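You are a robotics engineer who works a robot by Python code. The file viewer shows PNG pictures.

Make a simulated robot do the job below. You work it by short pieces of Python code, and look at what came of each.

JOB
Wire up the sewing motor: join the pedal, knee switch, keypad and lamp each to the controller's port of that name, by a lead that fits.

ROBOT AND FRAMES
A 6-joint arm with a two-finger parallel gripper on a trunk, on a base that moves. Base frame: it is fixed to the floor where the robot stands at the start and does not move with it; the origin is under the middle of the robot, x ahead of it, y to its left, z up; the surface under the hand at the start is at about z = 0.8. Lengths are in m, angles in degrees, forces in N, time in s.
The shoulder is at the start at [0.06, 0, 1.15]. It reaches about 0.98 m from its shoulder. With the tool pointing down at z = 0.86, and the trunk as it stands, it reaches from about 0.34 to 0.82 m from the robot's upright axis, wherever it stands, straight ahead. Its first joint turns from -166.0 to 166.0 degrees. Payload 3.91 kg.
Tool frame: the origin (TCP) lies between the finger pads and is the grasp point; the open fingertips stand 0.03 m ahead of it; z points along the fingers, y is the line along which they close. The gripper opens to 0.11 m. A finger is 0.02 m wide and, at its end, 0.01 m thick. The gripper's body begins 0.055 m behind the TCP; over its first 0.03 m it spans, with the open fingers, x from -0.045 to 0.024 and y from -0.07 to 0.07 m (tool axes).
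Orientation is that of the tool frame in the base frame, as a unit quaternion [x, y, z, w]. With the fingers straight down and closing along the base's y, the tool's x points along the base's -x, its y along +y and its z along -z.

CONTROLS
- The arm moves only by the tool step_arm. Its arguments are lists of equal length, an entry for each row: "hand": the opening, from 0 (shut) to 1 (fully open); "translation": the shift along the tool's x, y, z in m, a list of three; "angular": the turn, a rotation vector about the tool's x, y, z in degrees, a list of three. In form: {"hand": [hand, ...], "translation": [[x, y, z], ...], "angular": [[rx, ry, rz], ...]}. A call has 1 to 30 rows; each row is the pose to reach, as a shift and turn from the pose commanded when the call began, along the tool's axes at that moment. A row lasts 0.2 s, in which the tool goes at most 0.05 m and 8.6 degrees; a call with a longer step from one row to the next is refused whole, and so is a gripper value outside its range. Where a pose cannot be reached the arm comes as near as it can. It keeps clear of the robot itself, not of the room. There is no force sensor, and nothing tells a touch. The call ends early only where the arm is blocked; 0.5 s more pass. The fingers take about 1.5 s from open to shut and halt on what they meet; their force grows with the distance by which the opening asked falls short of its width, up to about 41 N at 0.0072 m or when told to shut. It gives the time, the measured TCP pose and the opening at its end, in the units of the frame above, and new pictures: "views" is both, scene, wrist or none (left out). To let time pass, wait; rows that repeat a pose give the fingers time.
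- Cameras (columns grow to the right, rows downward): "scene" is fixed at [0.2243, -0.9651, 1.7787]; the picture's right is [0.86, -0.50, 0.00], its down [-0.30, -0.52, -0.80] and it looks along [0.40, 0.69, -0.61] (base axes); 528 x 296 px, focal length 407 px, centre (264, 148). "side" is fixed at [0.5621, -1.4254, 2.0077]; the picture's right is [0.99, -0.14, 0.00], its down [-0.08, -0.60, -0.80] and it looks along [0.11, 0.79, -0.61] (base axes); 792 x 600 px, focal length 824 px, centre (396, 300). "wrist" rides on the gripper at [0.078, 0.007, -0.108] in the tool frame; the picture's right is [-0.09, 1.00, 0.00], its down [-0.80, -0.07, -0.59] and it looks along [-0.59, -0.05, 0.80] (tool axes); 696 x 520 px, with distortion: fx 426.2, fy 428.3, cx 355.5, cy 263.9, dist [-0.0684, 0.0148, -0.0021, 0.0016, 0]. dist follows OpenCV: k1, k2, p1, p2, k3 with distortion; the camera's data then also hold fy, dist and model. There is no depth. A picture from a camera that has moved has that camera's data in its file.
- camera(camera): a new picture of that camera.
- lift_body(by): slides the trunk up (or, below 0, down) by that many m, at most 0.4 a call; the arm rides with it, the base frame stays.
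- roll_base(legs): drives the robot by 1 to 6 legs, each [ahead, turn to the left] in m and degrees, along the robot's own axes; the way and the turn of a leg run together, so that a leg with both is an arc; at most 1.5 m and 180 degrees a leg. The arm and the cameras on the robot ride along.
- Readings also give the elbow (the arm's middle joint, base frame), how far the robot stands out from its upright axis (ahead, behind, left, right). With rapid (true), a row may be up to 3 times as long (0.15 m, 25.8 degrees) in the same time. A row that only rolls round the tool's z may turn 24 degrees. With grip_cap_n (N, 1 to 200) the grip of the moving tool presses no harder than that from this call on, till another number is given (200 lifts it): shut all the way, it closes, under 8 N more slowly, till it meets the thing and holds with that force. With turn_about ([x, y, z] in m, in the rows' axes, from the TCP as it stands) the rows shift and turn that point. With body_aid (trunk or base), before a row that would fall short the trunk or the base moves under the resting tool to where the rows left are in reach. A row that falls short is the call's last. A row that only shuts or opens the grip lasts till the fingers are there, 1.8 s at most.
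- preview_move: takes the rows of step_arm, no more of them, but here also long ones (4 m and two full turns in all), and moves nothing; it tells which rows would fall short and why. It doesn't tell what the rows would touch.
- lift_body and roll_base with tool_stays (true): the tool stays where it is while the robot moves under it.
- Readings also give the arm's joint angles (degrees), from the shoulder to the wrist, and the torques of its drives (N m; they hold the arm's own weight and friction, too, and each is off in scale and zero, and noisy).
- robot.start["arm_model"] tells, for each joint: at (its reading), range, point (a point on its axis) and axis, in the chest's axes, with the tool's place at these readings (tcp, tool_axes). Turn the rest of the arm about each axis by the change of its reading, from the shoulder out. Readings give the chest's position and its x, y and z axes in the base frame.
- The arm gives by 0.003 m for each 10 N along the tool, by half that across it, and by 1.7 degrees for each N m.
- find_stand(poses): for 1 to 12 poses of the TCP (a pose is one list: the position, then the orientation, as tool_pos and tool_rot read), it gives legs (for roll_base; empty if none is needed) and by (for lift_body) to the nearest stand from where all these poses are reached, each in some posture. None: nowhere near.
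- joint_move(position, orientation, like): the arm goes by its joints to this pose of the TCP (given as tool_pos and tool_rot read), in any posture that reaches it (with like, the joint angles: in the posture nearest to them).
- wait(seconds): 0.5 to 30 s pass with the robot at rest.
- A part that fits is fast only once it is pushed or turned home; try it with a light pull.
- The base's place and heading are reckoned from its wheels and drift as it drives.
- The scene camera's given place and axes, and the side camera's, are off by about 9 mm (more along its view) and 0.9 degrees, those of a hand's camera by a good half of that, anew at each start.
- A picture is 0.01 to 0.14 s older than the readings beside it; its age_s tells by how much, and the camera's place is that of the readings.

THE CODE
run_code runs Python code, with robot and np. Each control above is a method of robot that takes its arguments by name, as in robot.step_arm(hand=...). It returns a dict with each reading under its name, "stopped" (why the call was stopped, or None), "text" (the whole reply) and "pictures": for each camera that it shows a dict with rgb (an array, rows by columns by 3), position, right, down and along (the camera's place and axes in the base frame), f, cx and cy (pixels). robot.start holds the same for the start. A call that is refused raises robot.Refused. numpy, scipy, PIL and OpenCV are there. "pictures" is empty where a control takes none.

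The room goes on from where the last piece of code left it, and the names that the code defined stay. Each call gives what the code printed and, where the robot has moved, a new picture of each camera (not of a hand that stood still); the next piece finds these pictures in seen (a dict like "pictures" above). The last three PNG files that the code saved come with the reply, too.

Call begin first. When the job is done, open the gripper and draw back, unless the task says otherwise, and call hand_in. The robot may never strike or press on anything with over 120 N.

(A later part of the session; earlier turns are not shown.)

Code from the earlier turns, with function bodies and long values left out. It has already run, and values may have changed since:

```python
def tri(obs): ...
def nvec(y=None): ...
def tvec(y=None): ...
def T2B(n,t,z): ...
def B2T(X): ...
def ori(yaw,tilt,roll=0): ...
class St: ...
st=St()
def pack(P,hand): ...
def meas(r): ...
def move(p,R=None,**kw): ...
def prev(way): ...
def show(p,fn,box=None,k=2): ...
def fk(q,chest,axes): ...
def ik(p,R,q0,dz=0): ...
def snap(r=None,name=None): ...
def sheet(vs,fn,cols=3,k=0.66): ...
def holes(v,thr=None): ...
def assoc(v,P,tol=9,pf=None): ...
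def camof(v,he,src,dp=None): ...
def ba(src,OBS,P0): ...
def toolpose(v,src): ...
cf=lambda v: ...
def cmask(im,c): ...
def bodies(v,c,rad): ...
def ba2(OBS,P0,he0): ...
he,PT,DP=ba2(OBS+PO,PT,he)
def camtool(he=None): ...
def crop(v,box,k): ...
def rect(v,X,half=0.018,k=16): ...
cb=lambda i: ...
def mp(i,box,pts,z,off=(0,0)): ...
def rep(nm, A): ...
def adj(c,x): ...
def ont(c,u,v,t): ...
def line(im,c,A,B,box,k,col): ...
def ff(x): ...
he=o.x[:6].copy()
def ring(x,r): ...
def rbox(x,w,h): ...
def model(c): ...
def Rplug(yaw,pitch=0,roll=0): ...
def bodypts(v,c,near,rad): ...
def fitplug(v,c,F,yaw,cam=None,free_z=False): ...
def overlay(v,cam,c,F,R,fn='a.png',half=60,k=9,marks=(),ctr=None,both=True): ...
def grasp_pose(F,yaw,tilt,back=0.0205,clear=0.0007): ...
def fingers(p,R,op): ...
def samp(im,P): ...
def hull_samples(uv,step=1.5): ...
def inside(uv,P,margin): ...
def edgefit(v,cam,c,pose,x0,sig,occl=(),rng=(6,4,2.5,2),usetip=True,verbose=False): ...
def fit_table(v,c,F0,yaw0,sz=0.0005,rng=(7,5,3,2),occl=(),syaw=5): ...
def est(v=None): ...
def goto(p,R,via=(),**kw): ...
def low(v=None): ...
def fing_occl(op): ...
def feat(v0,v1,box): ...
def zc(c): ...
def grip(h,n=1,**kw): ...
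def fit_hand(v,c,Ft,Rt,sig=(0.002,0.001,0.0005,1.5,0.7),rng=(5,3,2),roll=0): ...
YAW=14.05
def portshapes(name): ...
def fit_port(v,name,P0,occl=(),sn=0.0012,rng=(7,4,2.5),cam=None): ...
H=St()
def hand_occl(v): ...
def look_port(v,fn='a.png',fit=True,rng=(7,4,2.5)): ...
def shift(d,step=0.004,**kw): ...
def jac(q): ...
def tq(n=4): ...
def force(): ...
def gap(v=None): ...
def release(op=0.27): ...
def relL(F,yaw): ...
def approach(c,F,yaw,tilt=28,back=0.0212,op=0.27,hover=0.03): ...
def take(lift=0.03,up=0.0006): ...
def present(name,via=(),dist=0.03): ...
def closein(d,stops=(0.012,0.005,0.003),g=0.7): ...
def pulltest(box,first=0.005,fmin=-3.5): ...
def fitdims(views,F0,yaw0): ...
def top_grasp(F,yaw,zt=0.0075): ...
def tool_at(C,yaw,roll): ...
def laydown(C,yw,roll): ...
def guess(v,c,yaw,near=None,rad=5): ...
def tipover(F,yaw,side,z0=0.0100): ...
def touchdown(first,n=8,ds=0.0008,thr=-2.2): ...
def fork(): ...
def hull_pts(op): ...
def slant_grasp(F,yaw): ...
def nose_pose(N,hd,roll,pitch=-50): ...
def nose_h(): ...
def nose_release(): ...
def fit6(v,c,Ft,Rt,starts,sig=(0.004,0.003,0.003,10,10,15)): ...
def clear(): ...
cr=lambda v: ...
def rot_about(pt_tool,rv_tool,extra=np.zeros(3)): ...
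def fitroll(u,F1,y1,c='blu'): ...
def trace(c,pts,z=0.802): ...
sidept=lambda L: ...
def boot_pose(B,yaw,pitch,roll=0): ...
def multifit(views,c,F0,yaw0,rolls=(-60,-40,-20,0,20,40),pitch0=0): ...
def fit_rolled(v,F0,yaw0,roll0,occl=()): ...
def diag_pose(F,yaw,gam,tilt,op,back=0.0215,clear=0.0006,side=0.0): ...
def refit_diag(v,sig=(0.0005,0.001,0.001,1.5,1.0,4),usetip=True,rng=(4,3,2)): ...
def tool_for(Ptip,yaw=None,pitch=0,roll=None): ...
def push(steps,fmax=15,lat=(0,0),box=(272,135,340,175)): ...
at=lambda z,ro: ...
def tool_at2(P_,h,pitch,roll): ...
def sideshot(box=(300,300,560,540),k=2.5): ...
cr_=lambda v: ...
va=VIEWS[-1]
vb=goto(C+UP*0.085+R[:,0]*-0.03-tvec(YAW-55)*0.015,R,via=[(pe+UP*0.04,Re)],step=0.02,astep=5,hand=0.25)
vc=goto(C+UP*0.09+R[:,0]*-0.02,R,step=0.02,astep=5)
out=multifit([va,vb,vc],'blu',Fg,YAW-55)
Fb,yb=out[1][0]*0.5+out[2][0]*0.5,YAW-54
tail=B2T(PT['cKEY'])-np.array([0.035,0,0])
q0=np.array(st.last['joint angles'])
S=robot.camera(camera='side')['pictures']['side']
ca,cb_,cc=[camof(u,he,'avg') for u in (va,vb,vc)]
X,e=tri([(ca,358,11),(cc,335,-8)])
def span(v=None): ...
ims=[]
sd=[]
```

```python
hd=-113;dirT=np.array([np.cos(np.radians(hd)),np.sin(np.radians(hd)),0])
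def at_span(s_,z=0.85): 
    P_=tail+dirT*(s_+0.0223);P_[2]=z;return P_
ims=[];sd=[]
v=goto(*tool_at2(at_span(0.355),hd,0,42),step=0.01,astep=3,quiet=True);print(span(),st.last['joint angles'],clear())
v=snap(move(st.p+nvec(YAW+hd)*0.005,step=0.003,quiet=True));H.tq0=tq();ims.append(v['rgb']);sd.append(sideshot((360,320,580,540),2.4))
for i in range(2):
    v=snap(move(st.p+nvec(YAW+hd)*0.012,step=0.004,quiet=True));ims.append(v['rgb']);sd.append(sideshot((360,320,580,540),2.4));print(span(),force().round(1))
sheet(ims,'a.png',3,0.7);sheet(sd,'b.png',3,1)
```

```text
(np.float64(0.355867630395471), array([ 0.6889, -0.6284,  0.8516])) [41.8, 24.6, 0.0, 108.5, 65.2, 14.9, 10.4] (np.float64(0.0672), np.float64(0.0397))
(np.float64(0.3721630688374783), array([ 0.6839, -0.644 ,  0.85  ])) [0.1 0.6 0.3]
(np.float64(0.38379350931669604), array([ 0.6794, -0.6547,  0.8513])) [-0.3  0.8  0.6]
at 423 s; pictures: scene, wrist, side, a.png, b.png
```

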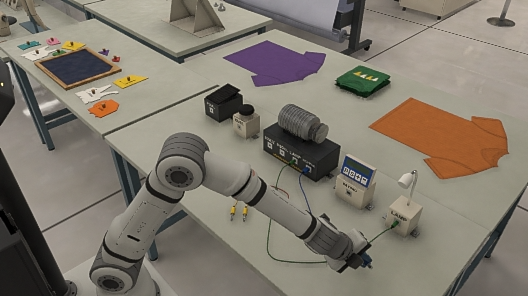

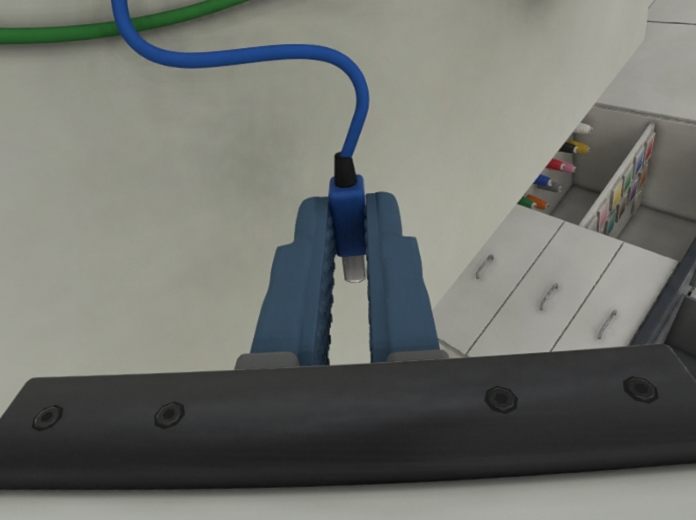

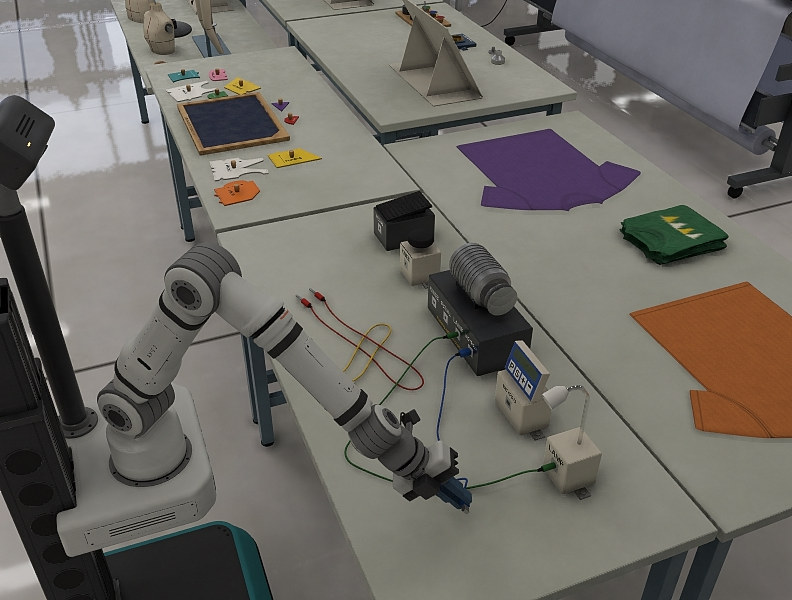

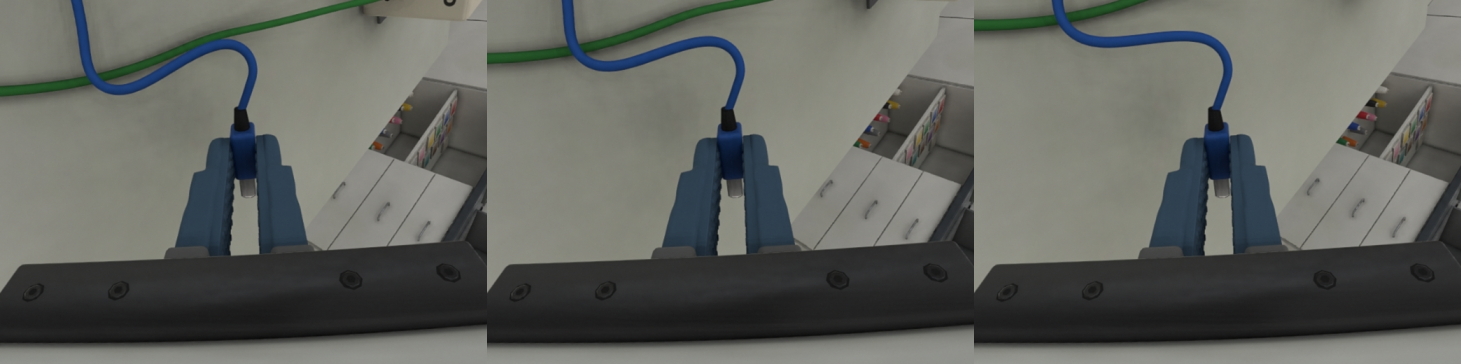

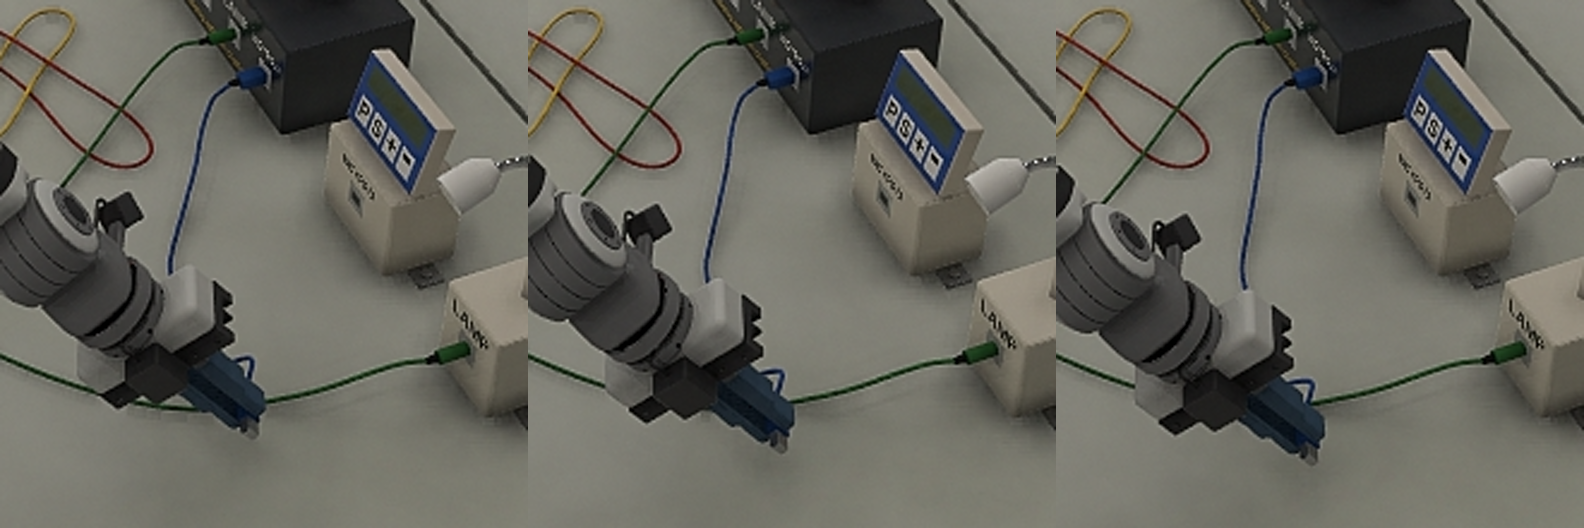

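```python
ims=[];sd=[]
for s_ in (0.012,0.010,0.008):
    v=snap(move(st.p+nvec(YAW+hd)*s_,step=0.004,quiet=True));ims.append(v['rgb']);sd.append(sideshot((360,320,580,540),2.4));f=force();print(span(),f.round(1))
    if np.linalg.norm(f)>3: break
sheet(ims,'a.png',3,0.7);sheet(sd,'b.png',3,1)
```

```text
(np.float64(0.3960802039087826), array([ 0.6741, -0.6658,  0.8501])) [-1.8  1.2  2.6]
at 424 s; pictures: scene, wrist, side, a.png, b.png
```

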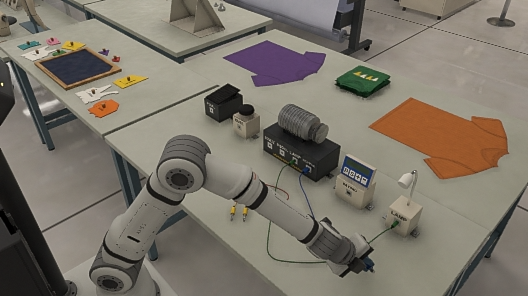

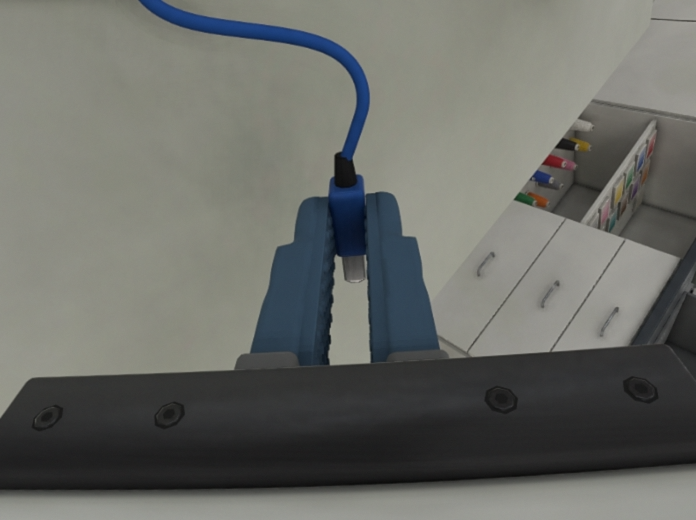

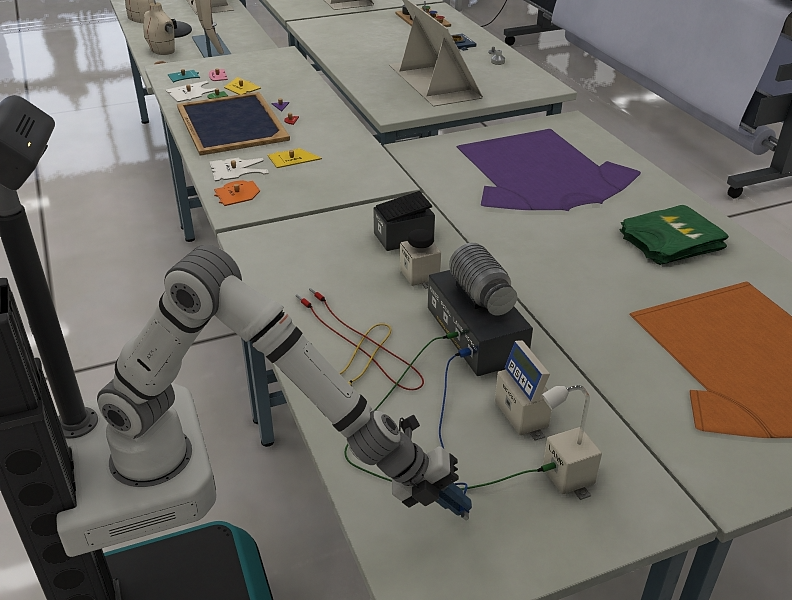

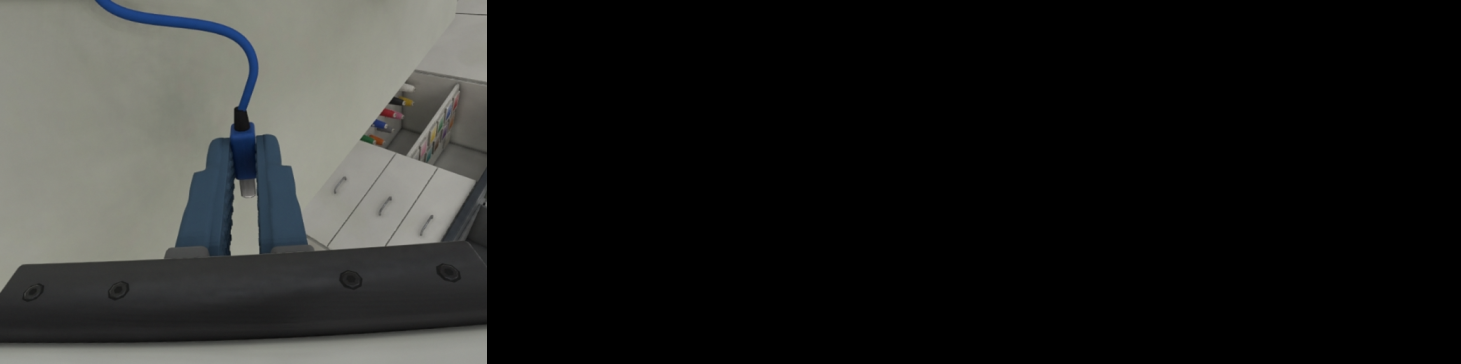

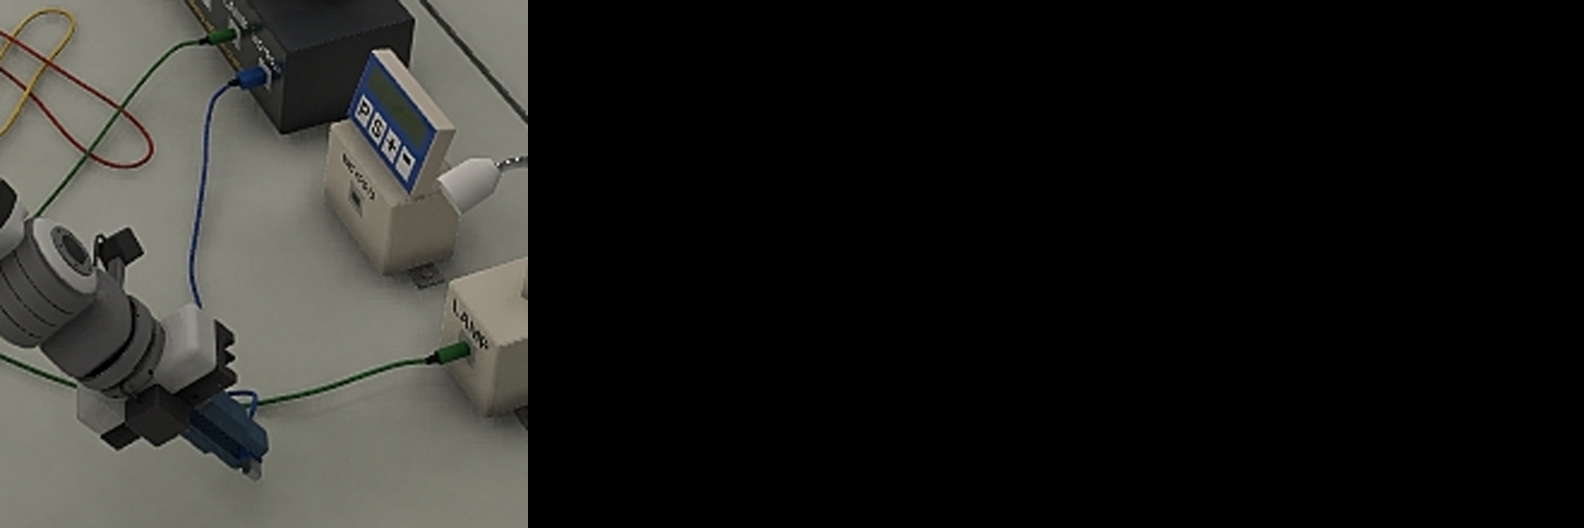

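```python
ims=[];sd=[]
for s_ in (0.010,0.008,0.007):
    H.tq0=tq();v=snap(move(st.p+nvec(YAW+hd)*s_,step=0.004,quiet=True));ims.append(v['rgb']);sd.append(sideshot((360,320,580,540),2.4));f=force();print(span(),f.round(1))
    if np.linalg.norm(f)>3: break
sheet(ims,'a.png',3,0.7);sheet(sd,'b.png',3,1)
```

```text
(np.float64(0.4064111814094738), array([ 0.671 , -0.6757,  0.8502])) [-0.2  0.4  0.2]
(np.float64(0.4137857373935926), array([ 0.6671, -0.682 ,  0.8501])) [ 1.4 -0.9 -1.4]
(np.float64(0.4207558087034091), array([ 0.6644, -0.6884,  0.851 ])) [-0.1 -0.6 -0.4]
at 427 s; pictures: scene, wrist, side, a.png, b.png
```

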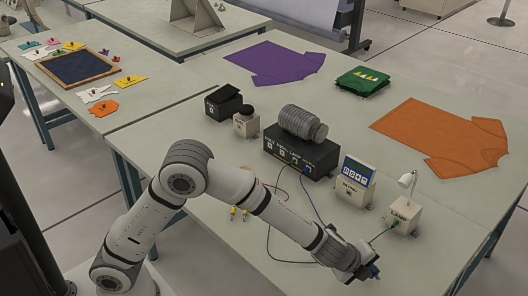

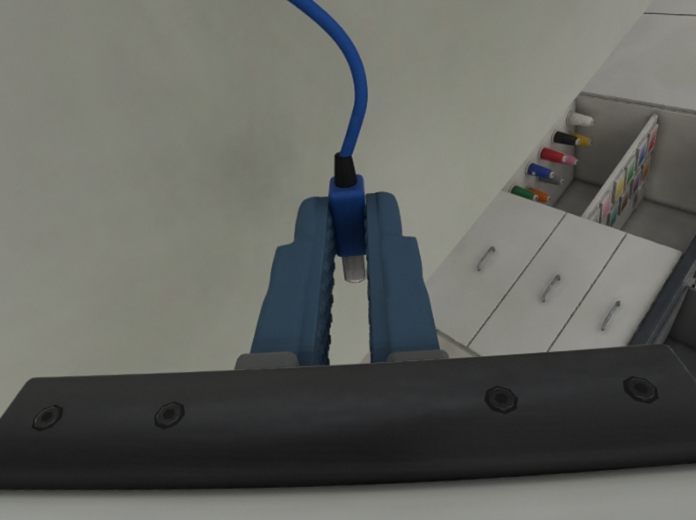

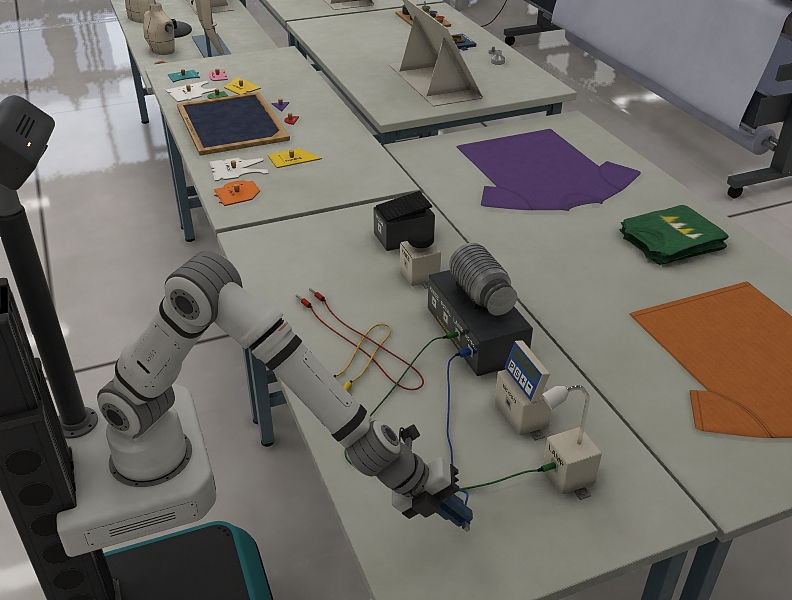

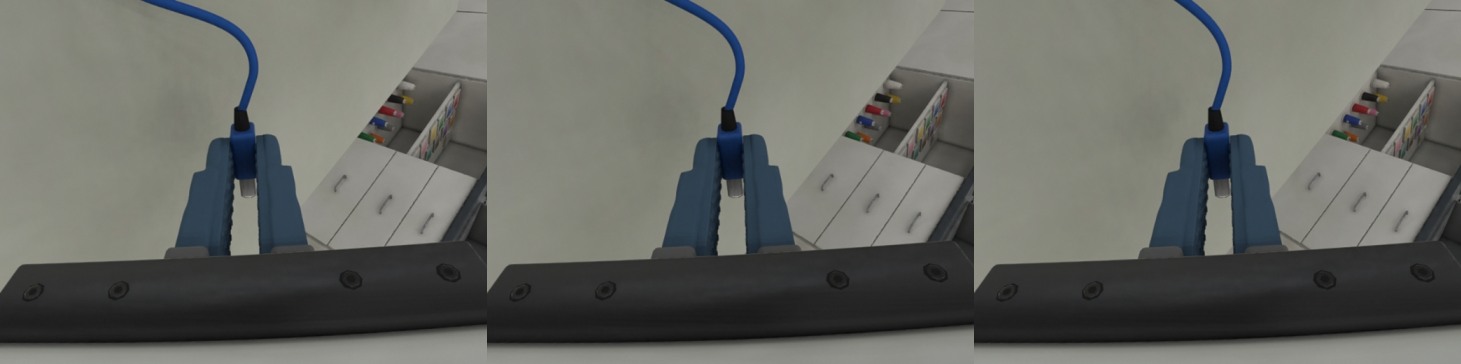

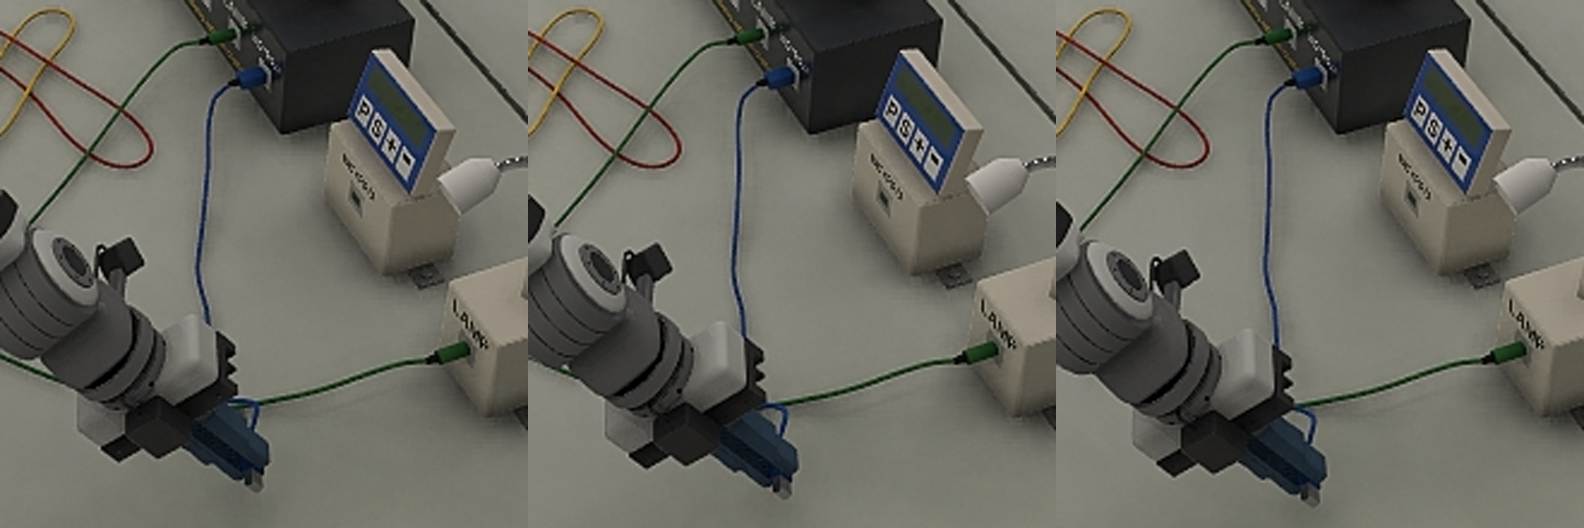

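```python
ims=[];sd=[]
for s_ in (0.005,0.004,0.004):
    H.tq0=tq();v=snap(move(st.p+nvec(YAW+hd)*s_,step=0.003,quiet=True));ims.append(v['rgb']);sd.append(sideshot((360,320,580,540),2.4));f=force();print(span(),f.round(1))
    if np.linalg.norm(f)>2.5: break
sheet(ims,'a.png',3,0.7);sheet(sd,'b.png',3,1)
```

```text
(np.float64(0.4257177129247195), array([ 0.6631, -0.6933,  0.8513])) [-0.1  0.7  0.7]
(np.float64(0.42938102957793167), array([ 0.6617, -0.6967,  0.8502])) [-0.6  0.3  0.7]
(np.float64(0.433408943097291), array([ 0.6609, -0.7007,  0.8503])) [-0.1  0.3  0.1]
at 429 s; pictures: scene, wrist, side, a.png, b.png
```

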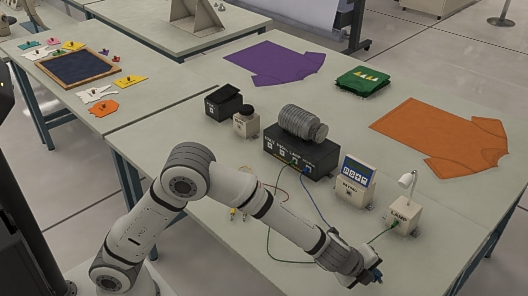

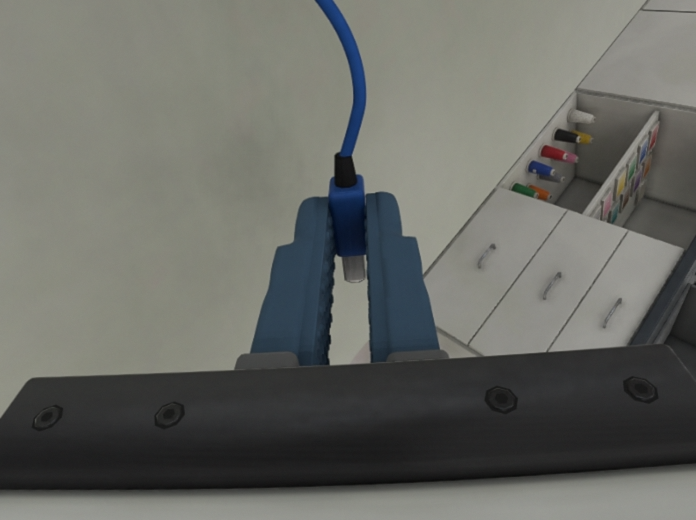

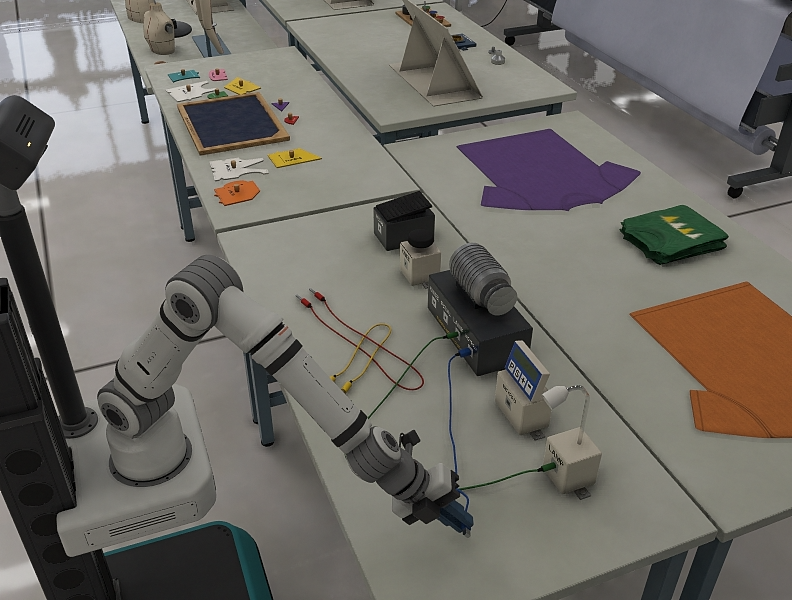

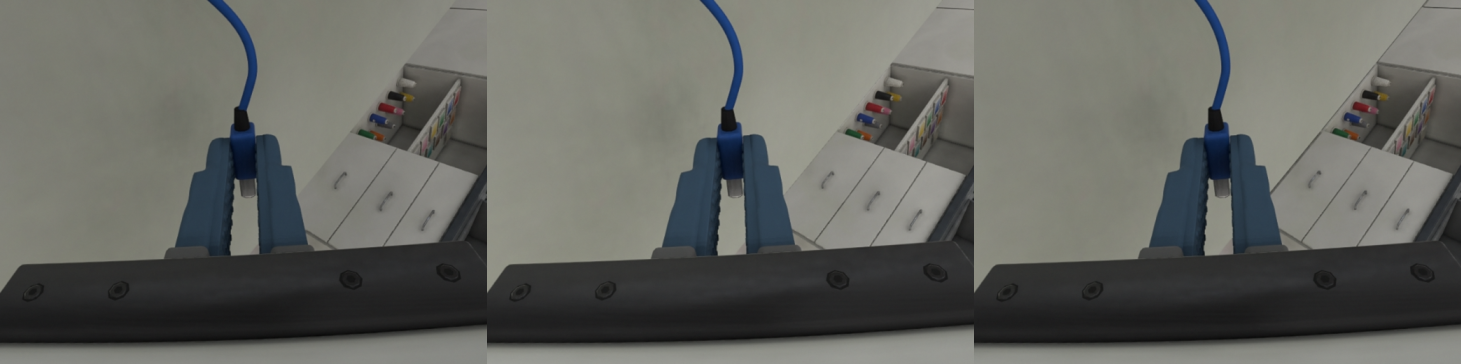

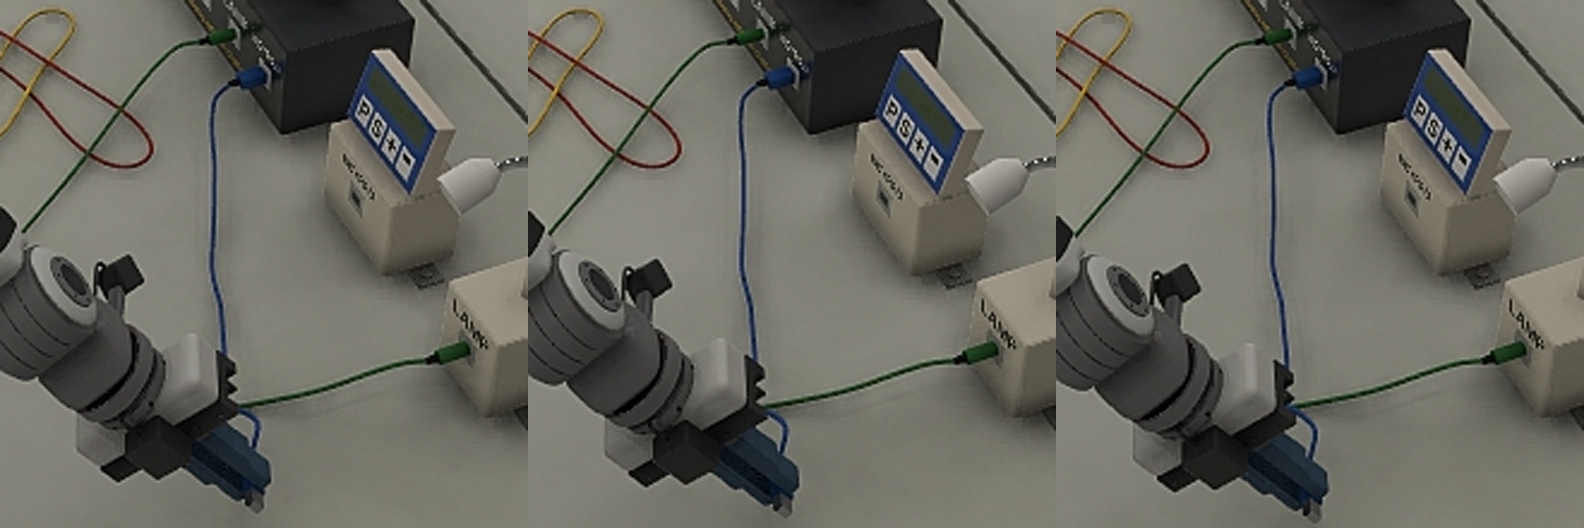

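```python
ims=[];sd=[]
for s_ in (0.0025,0.0025,0.002):
    H.tq0=tq();v=snap(move(st.p+nvec(YAW+hd)*s_,step=0.002,quiet=True));ims.append(v['rgb']);sd.append(sideshot((360,320,580,540),2.4));f=force();print(span(),f.round(1))
    if np.linalg.norm(f)>1.8: break
sheet(ims,'a.png',3,0.7);sheet(sd,'b.png',3,1)
```

```text
(np.float64(0.43609708126044716), array([ 0.6589, -0.7028,  0.8518])) [-0.9  0.6  0.9]
(np.float64(0.4389037819104007), array([ 0.6581, -0.7055,  0.8516])) [ 1.1 -1.1 -1.3]
at 430 s; pictures: scene, wrist, side, a.png, b.png
```

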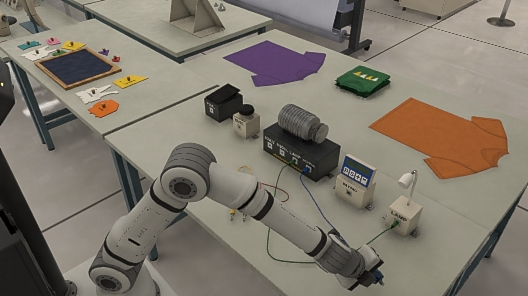

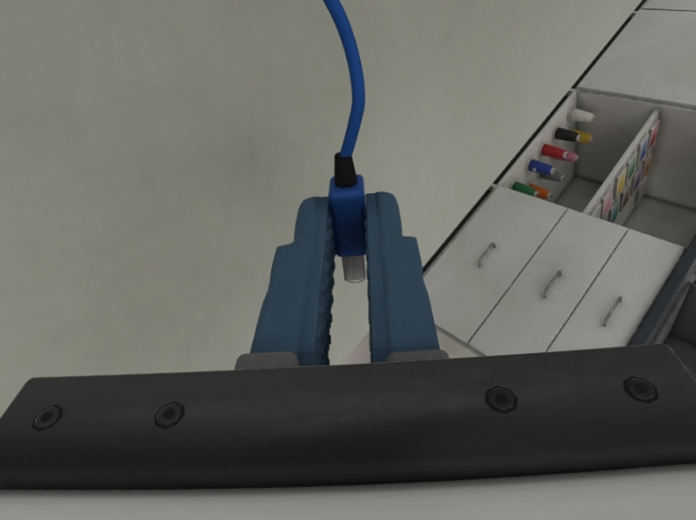

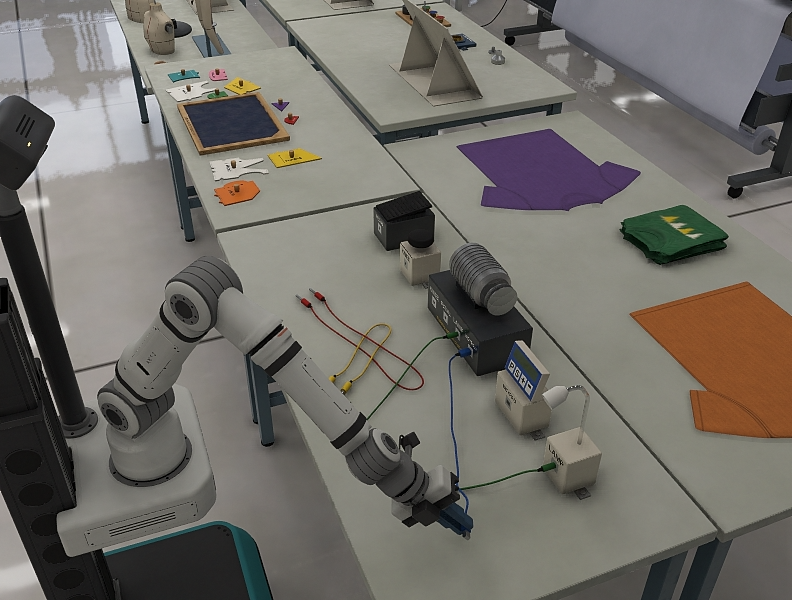

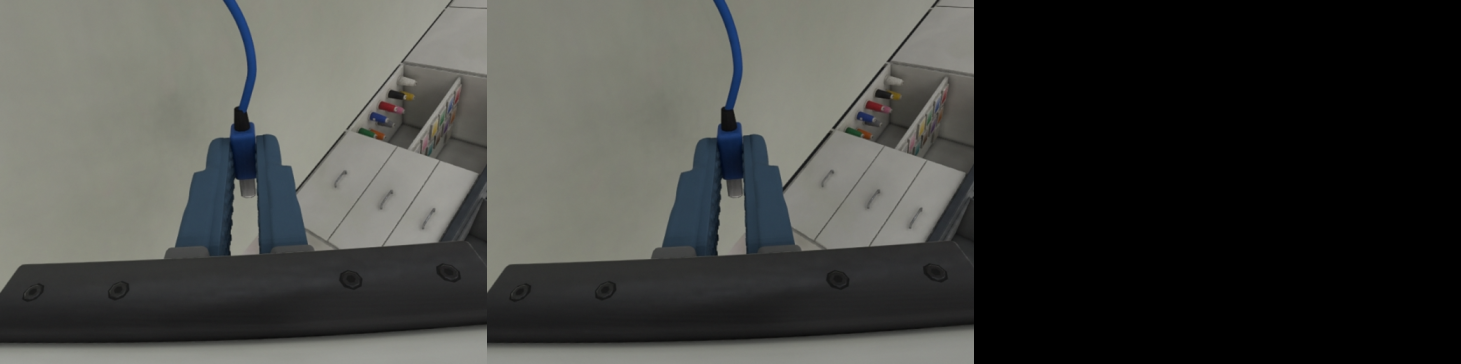

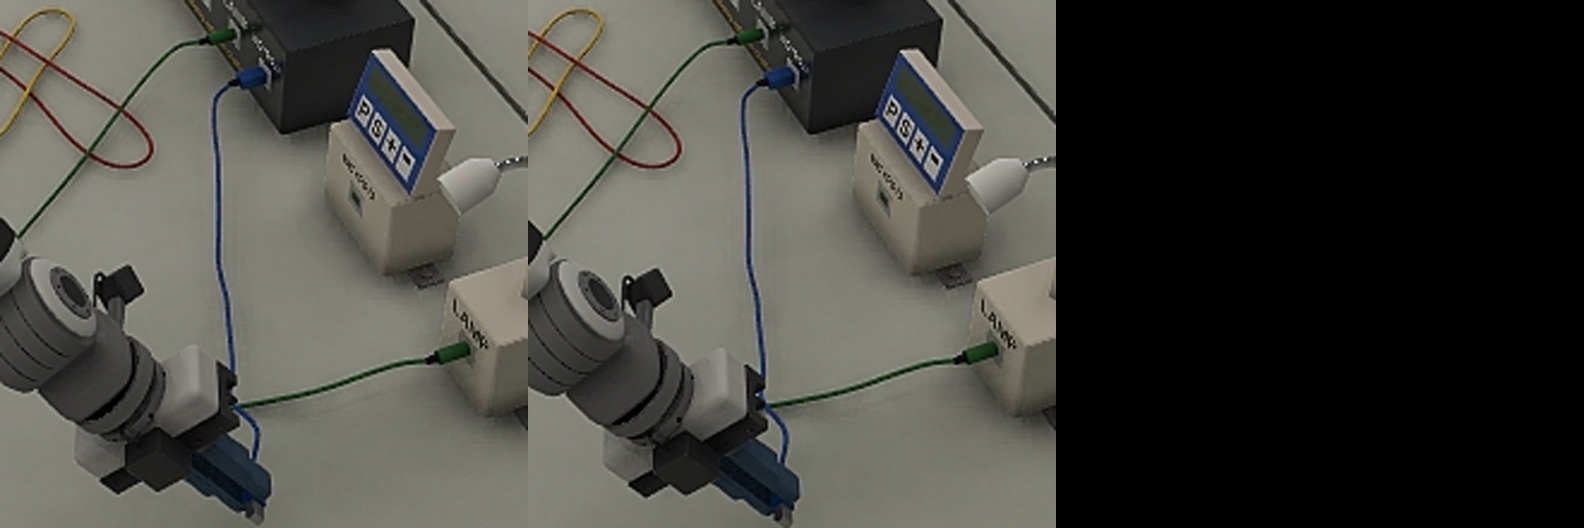

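```python
ims=[];sd=[]
def rec(v): ims.append(v['rgb']);sd.append(sideshot((360,320,580,560),2.2));print(span(),st.last['joint angles'],clear())
H.tq0=tq();v=snap(move(st.p+nvec(YAW+hd)*0.002,step=0.002,quiet=True));print(force().round(1));rec(v)
def bootT(s_,z):
    B=tail+dirT*np.sqrt(s_**2-(z-tail[2])**2);B[2]=z;return T2B(*B)
v=goto(*boot_pose(bootT(0.440,0.826),YAW+hd,0,55),step=0.004,astep=2,quiet=True);rec(v)
v=goto(*boot_pose(bootT(0.435,0.824),YAW-62,0,55),via=[boot_pose(bootT(0.438,0.825),YAW-90,0,55)],step=0.006,astep=3,quiet=True);rec(v)
sheet(ims,'a.png',3,0.7);sheet(sd,'b.png',3,1)
```

```text
[-0.2  0.4  0.4]
(np.float64(0.43967292901517535), array([ 0.6583, -0.7064,  0.8506])) [50.3, 28.9, 0.0, 101.2, 60.3, 22.0, 9.6] (np.float64(0.0662), np.float64(0.0387))
(np.float64(0.44199744787343437), array([ 0.6554, -0.7073,  0.8261])) [52.4, 31.2, 0.0, 109.8, 114.2, 27.0, -45.6] (np.float64(0.0176), np.float64(0.0117))
(np.float64(0.433427814939236), array([ 0.6596, -0.6997,  0.8242])) [58.3, 48.5, 0.0, 75.9, 60.8, 69.0, -28.0] (np.float64(0.0161), np.float64(0.0097))
at 437 s; pictures: scene, wrist, side, a.png, b.png
```

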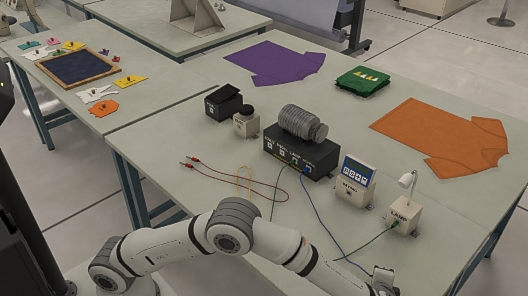

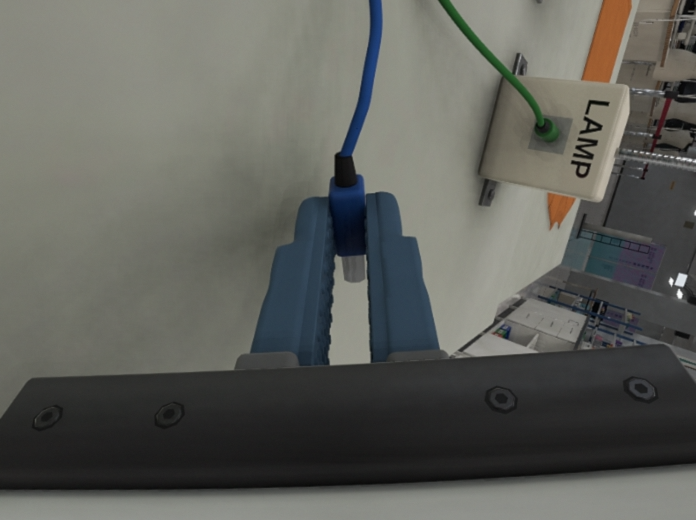

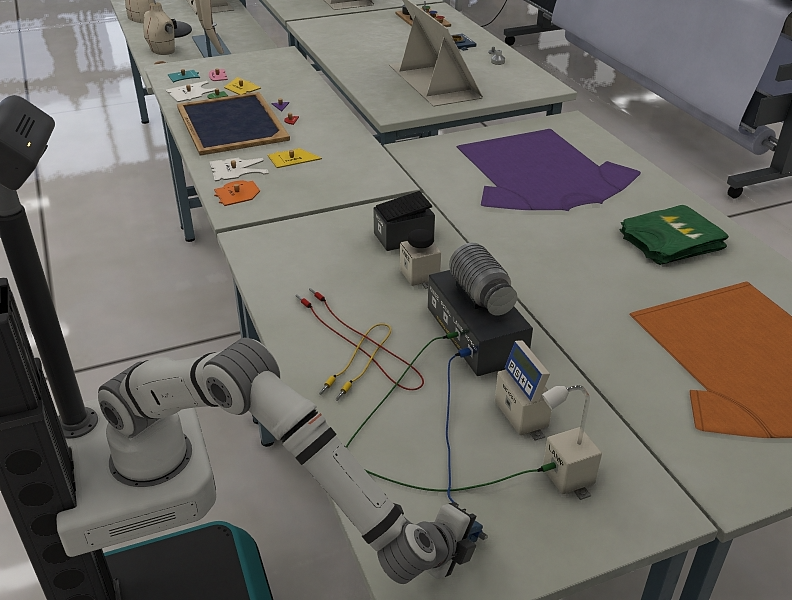

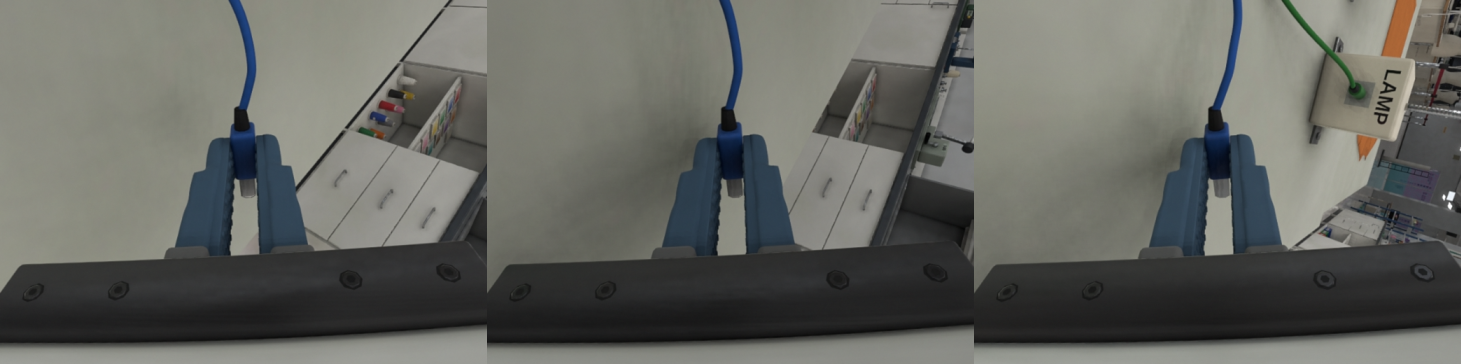

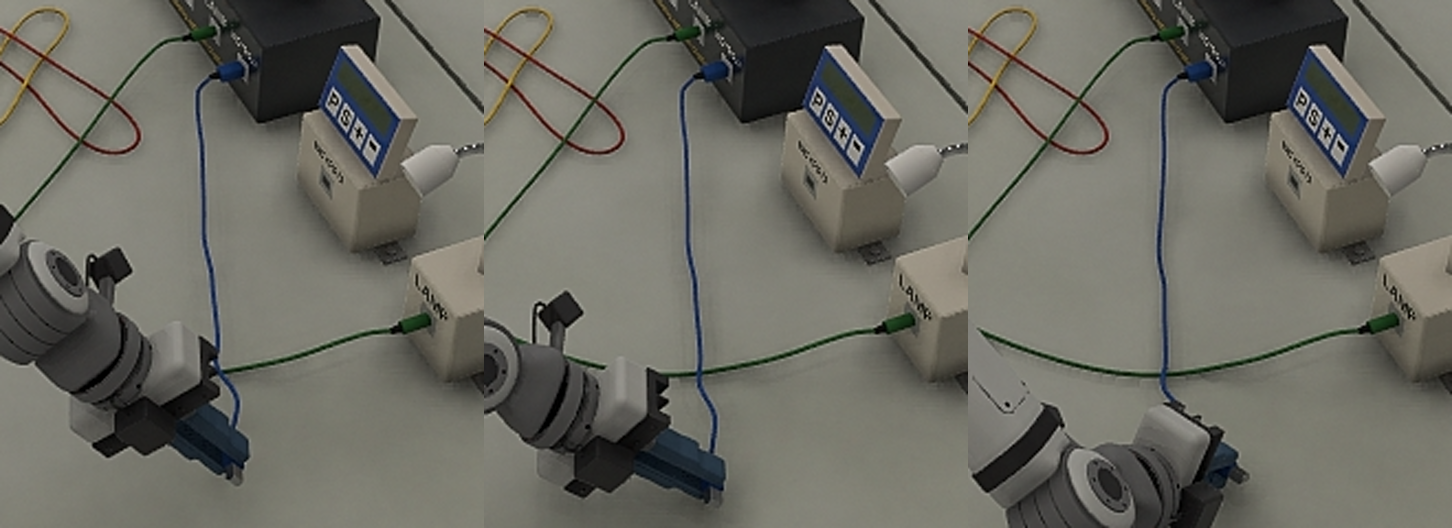

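```python
ims=[];sd=[]
v=goto(*boot_pose(bootT(0.424,0.822),YAW-35,0,55),via=[boot_pose(bootT(0.431,0.823),YAW-48,0,55)],step=0.006,astep=3,quiet=True);rec(v)
v=goto(*boot_pose(bootT(0.420,0.820),YAW-42,0,54),step=0.006,astep=3,quiet=True);rec(v)
v=touchdown(0.003,n=8);rec(v)
sheet(ims,'b.png',3,0.7);sheet(sd,'c.png',3,1)
fork()
```

```text
(np.float64(0.42483783064052927), array([ 0.6639, -0.6919,  0.8194])) [55.5, 62.8, 0.0, 48.0, 49.9, 94.5, -29.5] (np.float64(0.0107), np.float64(0.005))
(np.float64(0.42006051502154046), array([ 0.665 , -0.6873,  0.8217])) [55.9, 57.7, 0.0, 57.8, 51.6, 86.7, -29.3] (np.float64(0.0146), np.float64(0.0074))
centre h 17.5 [-0.7  0.3  0.8]
centre h 17.5 [-1.   0.4  1. ]
centre h 15.8 [-1.5  0.8  1.4]
centre h 15.9 [ 0.  -0.2  0.1]
centre h 14.9 [-0.5  0.1  1. ]
centre h 13.2 [-0.8  0.4  0.9]
centre h 12.8 [-1.9  1.2  0.3]
centre h 12.8 [-2.6  1.8 -0.5]
(np.float64(0.41969154717433577), array([ 0.665 , -0.6862,  0.8128])) [55.8, 58.0, 0.0, 58.4, 51.7, 86.0, -30.1] (np.float64(0.0058), np.float64(-0.0015))
opening 0.0138 None
[-1.1476  0.5116 -0.0848]
[-0.7988 -0.5969 -0.4973]
[-1.7431 -0.1694 -0.3692]
[-0.2917 -0.728  -0.5505]
at 450 s; pictures: scene, wrist, side, b.png, c.png, a.png
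```

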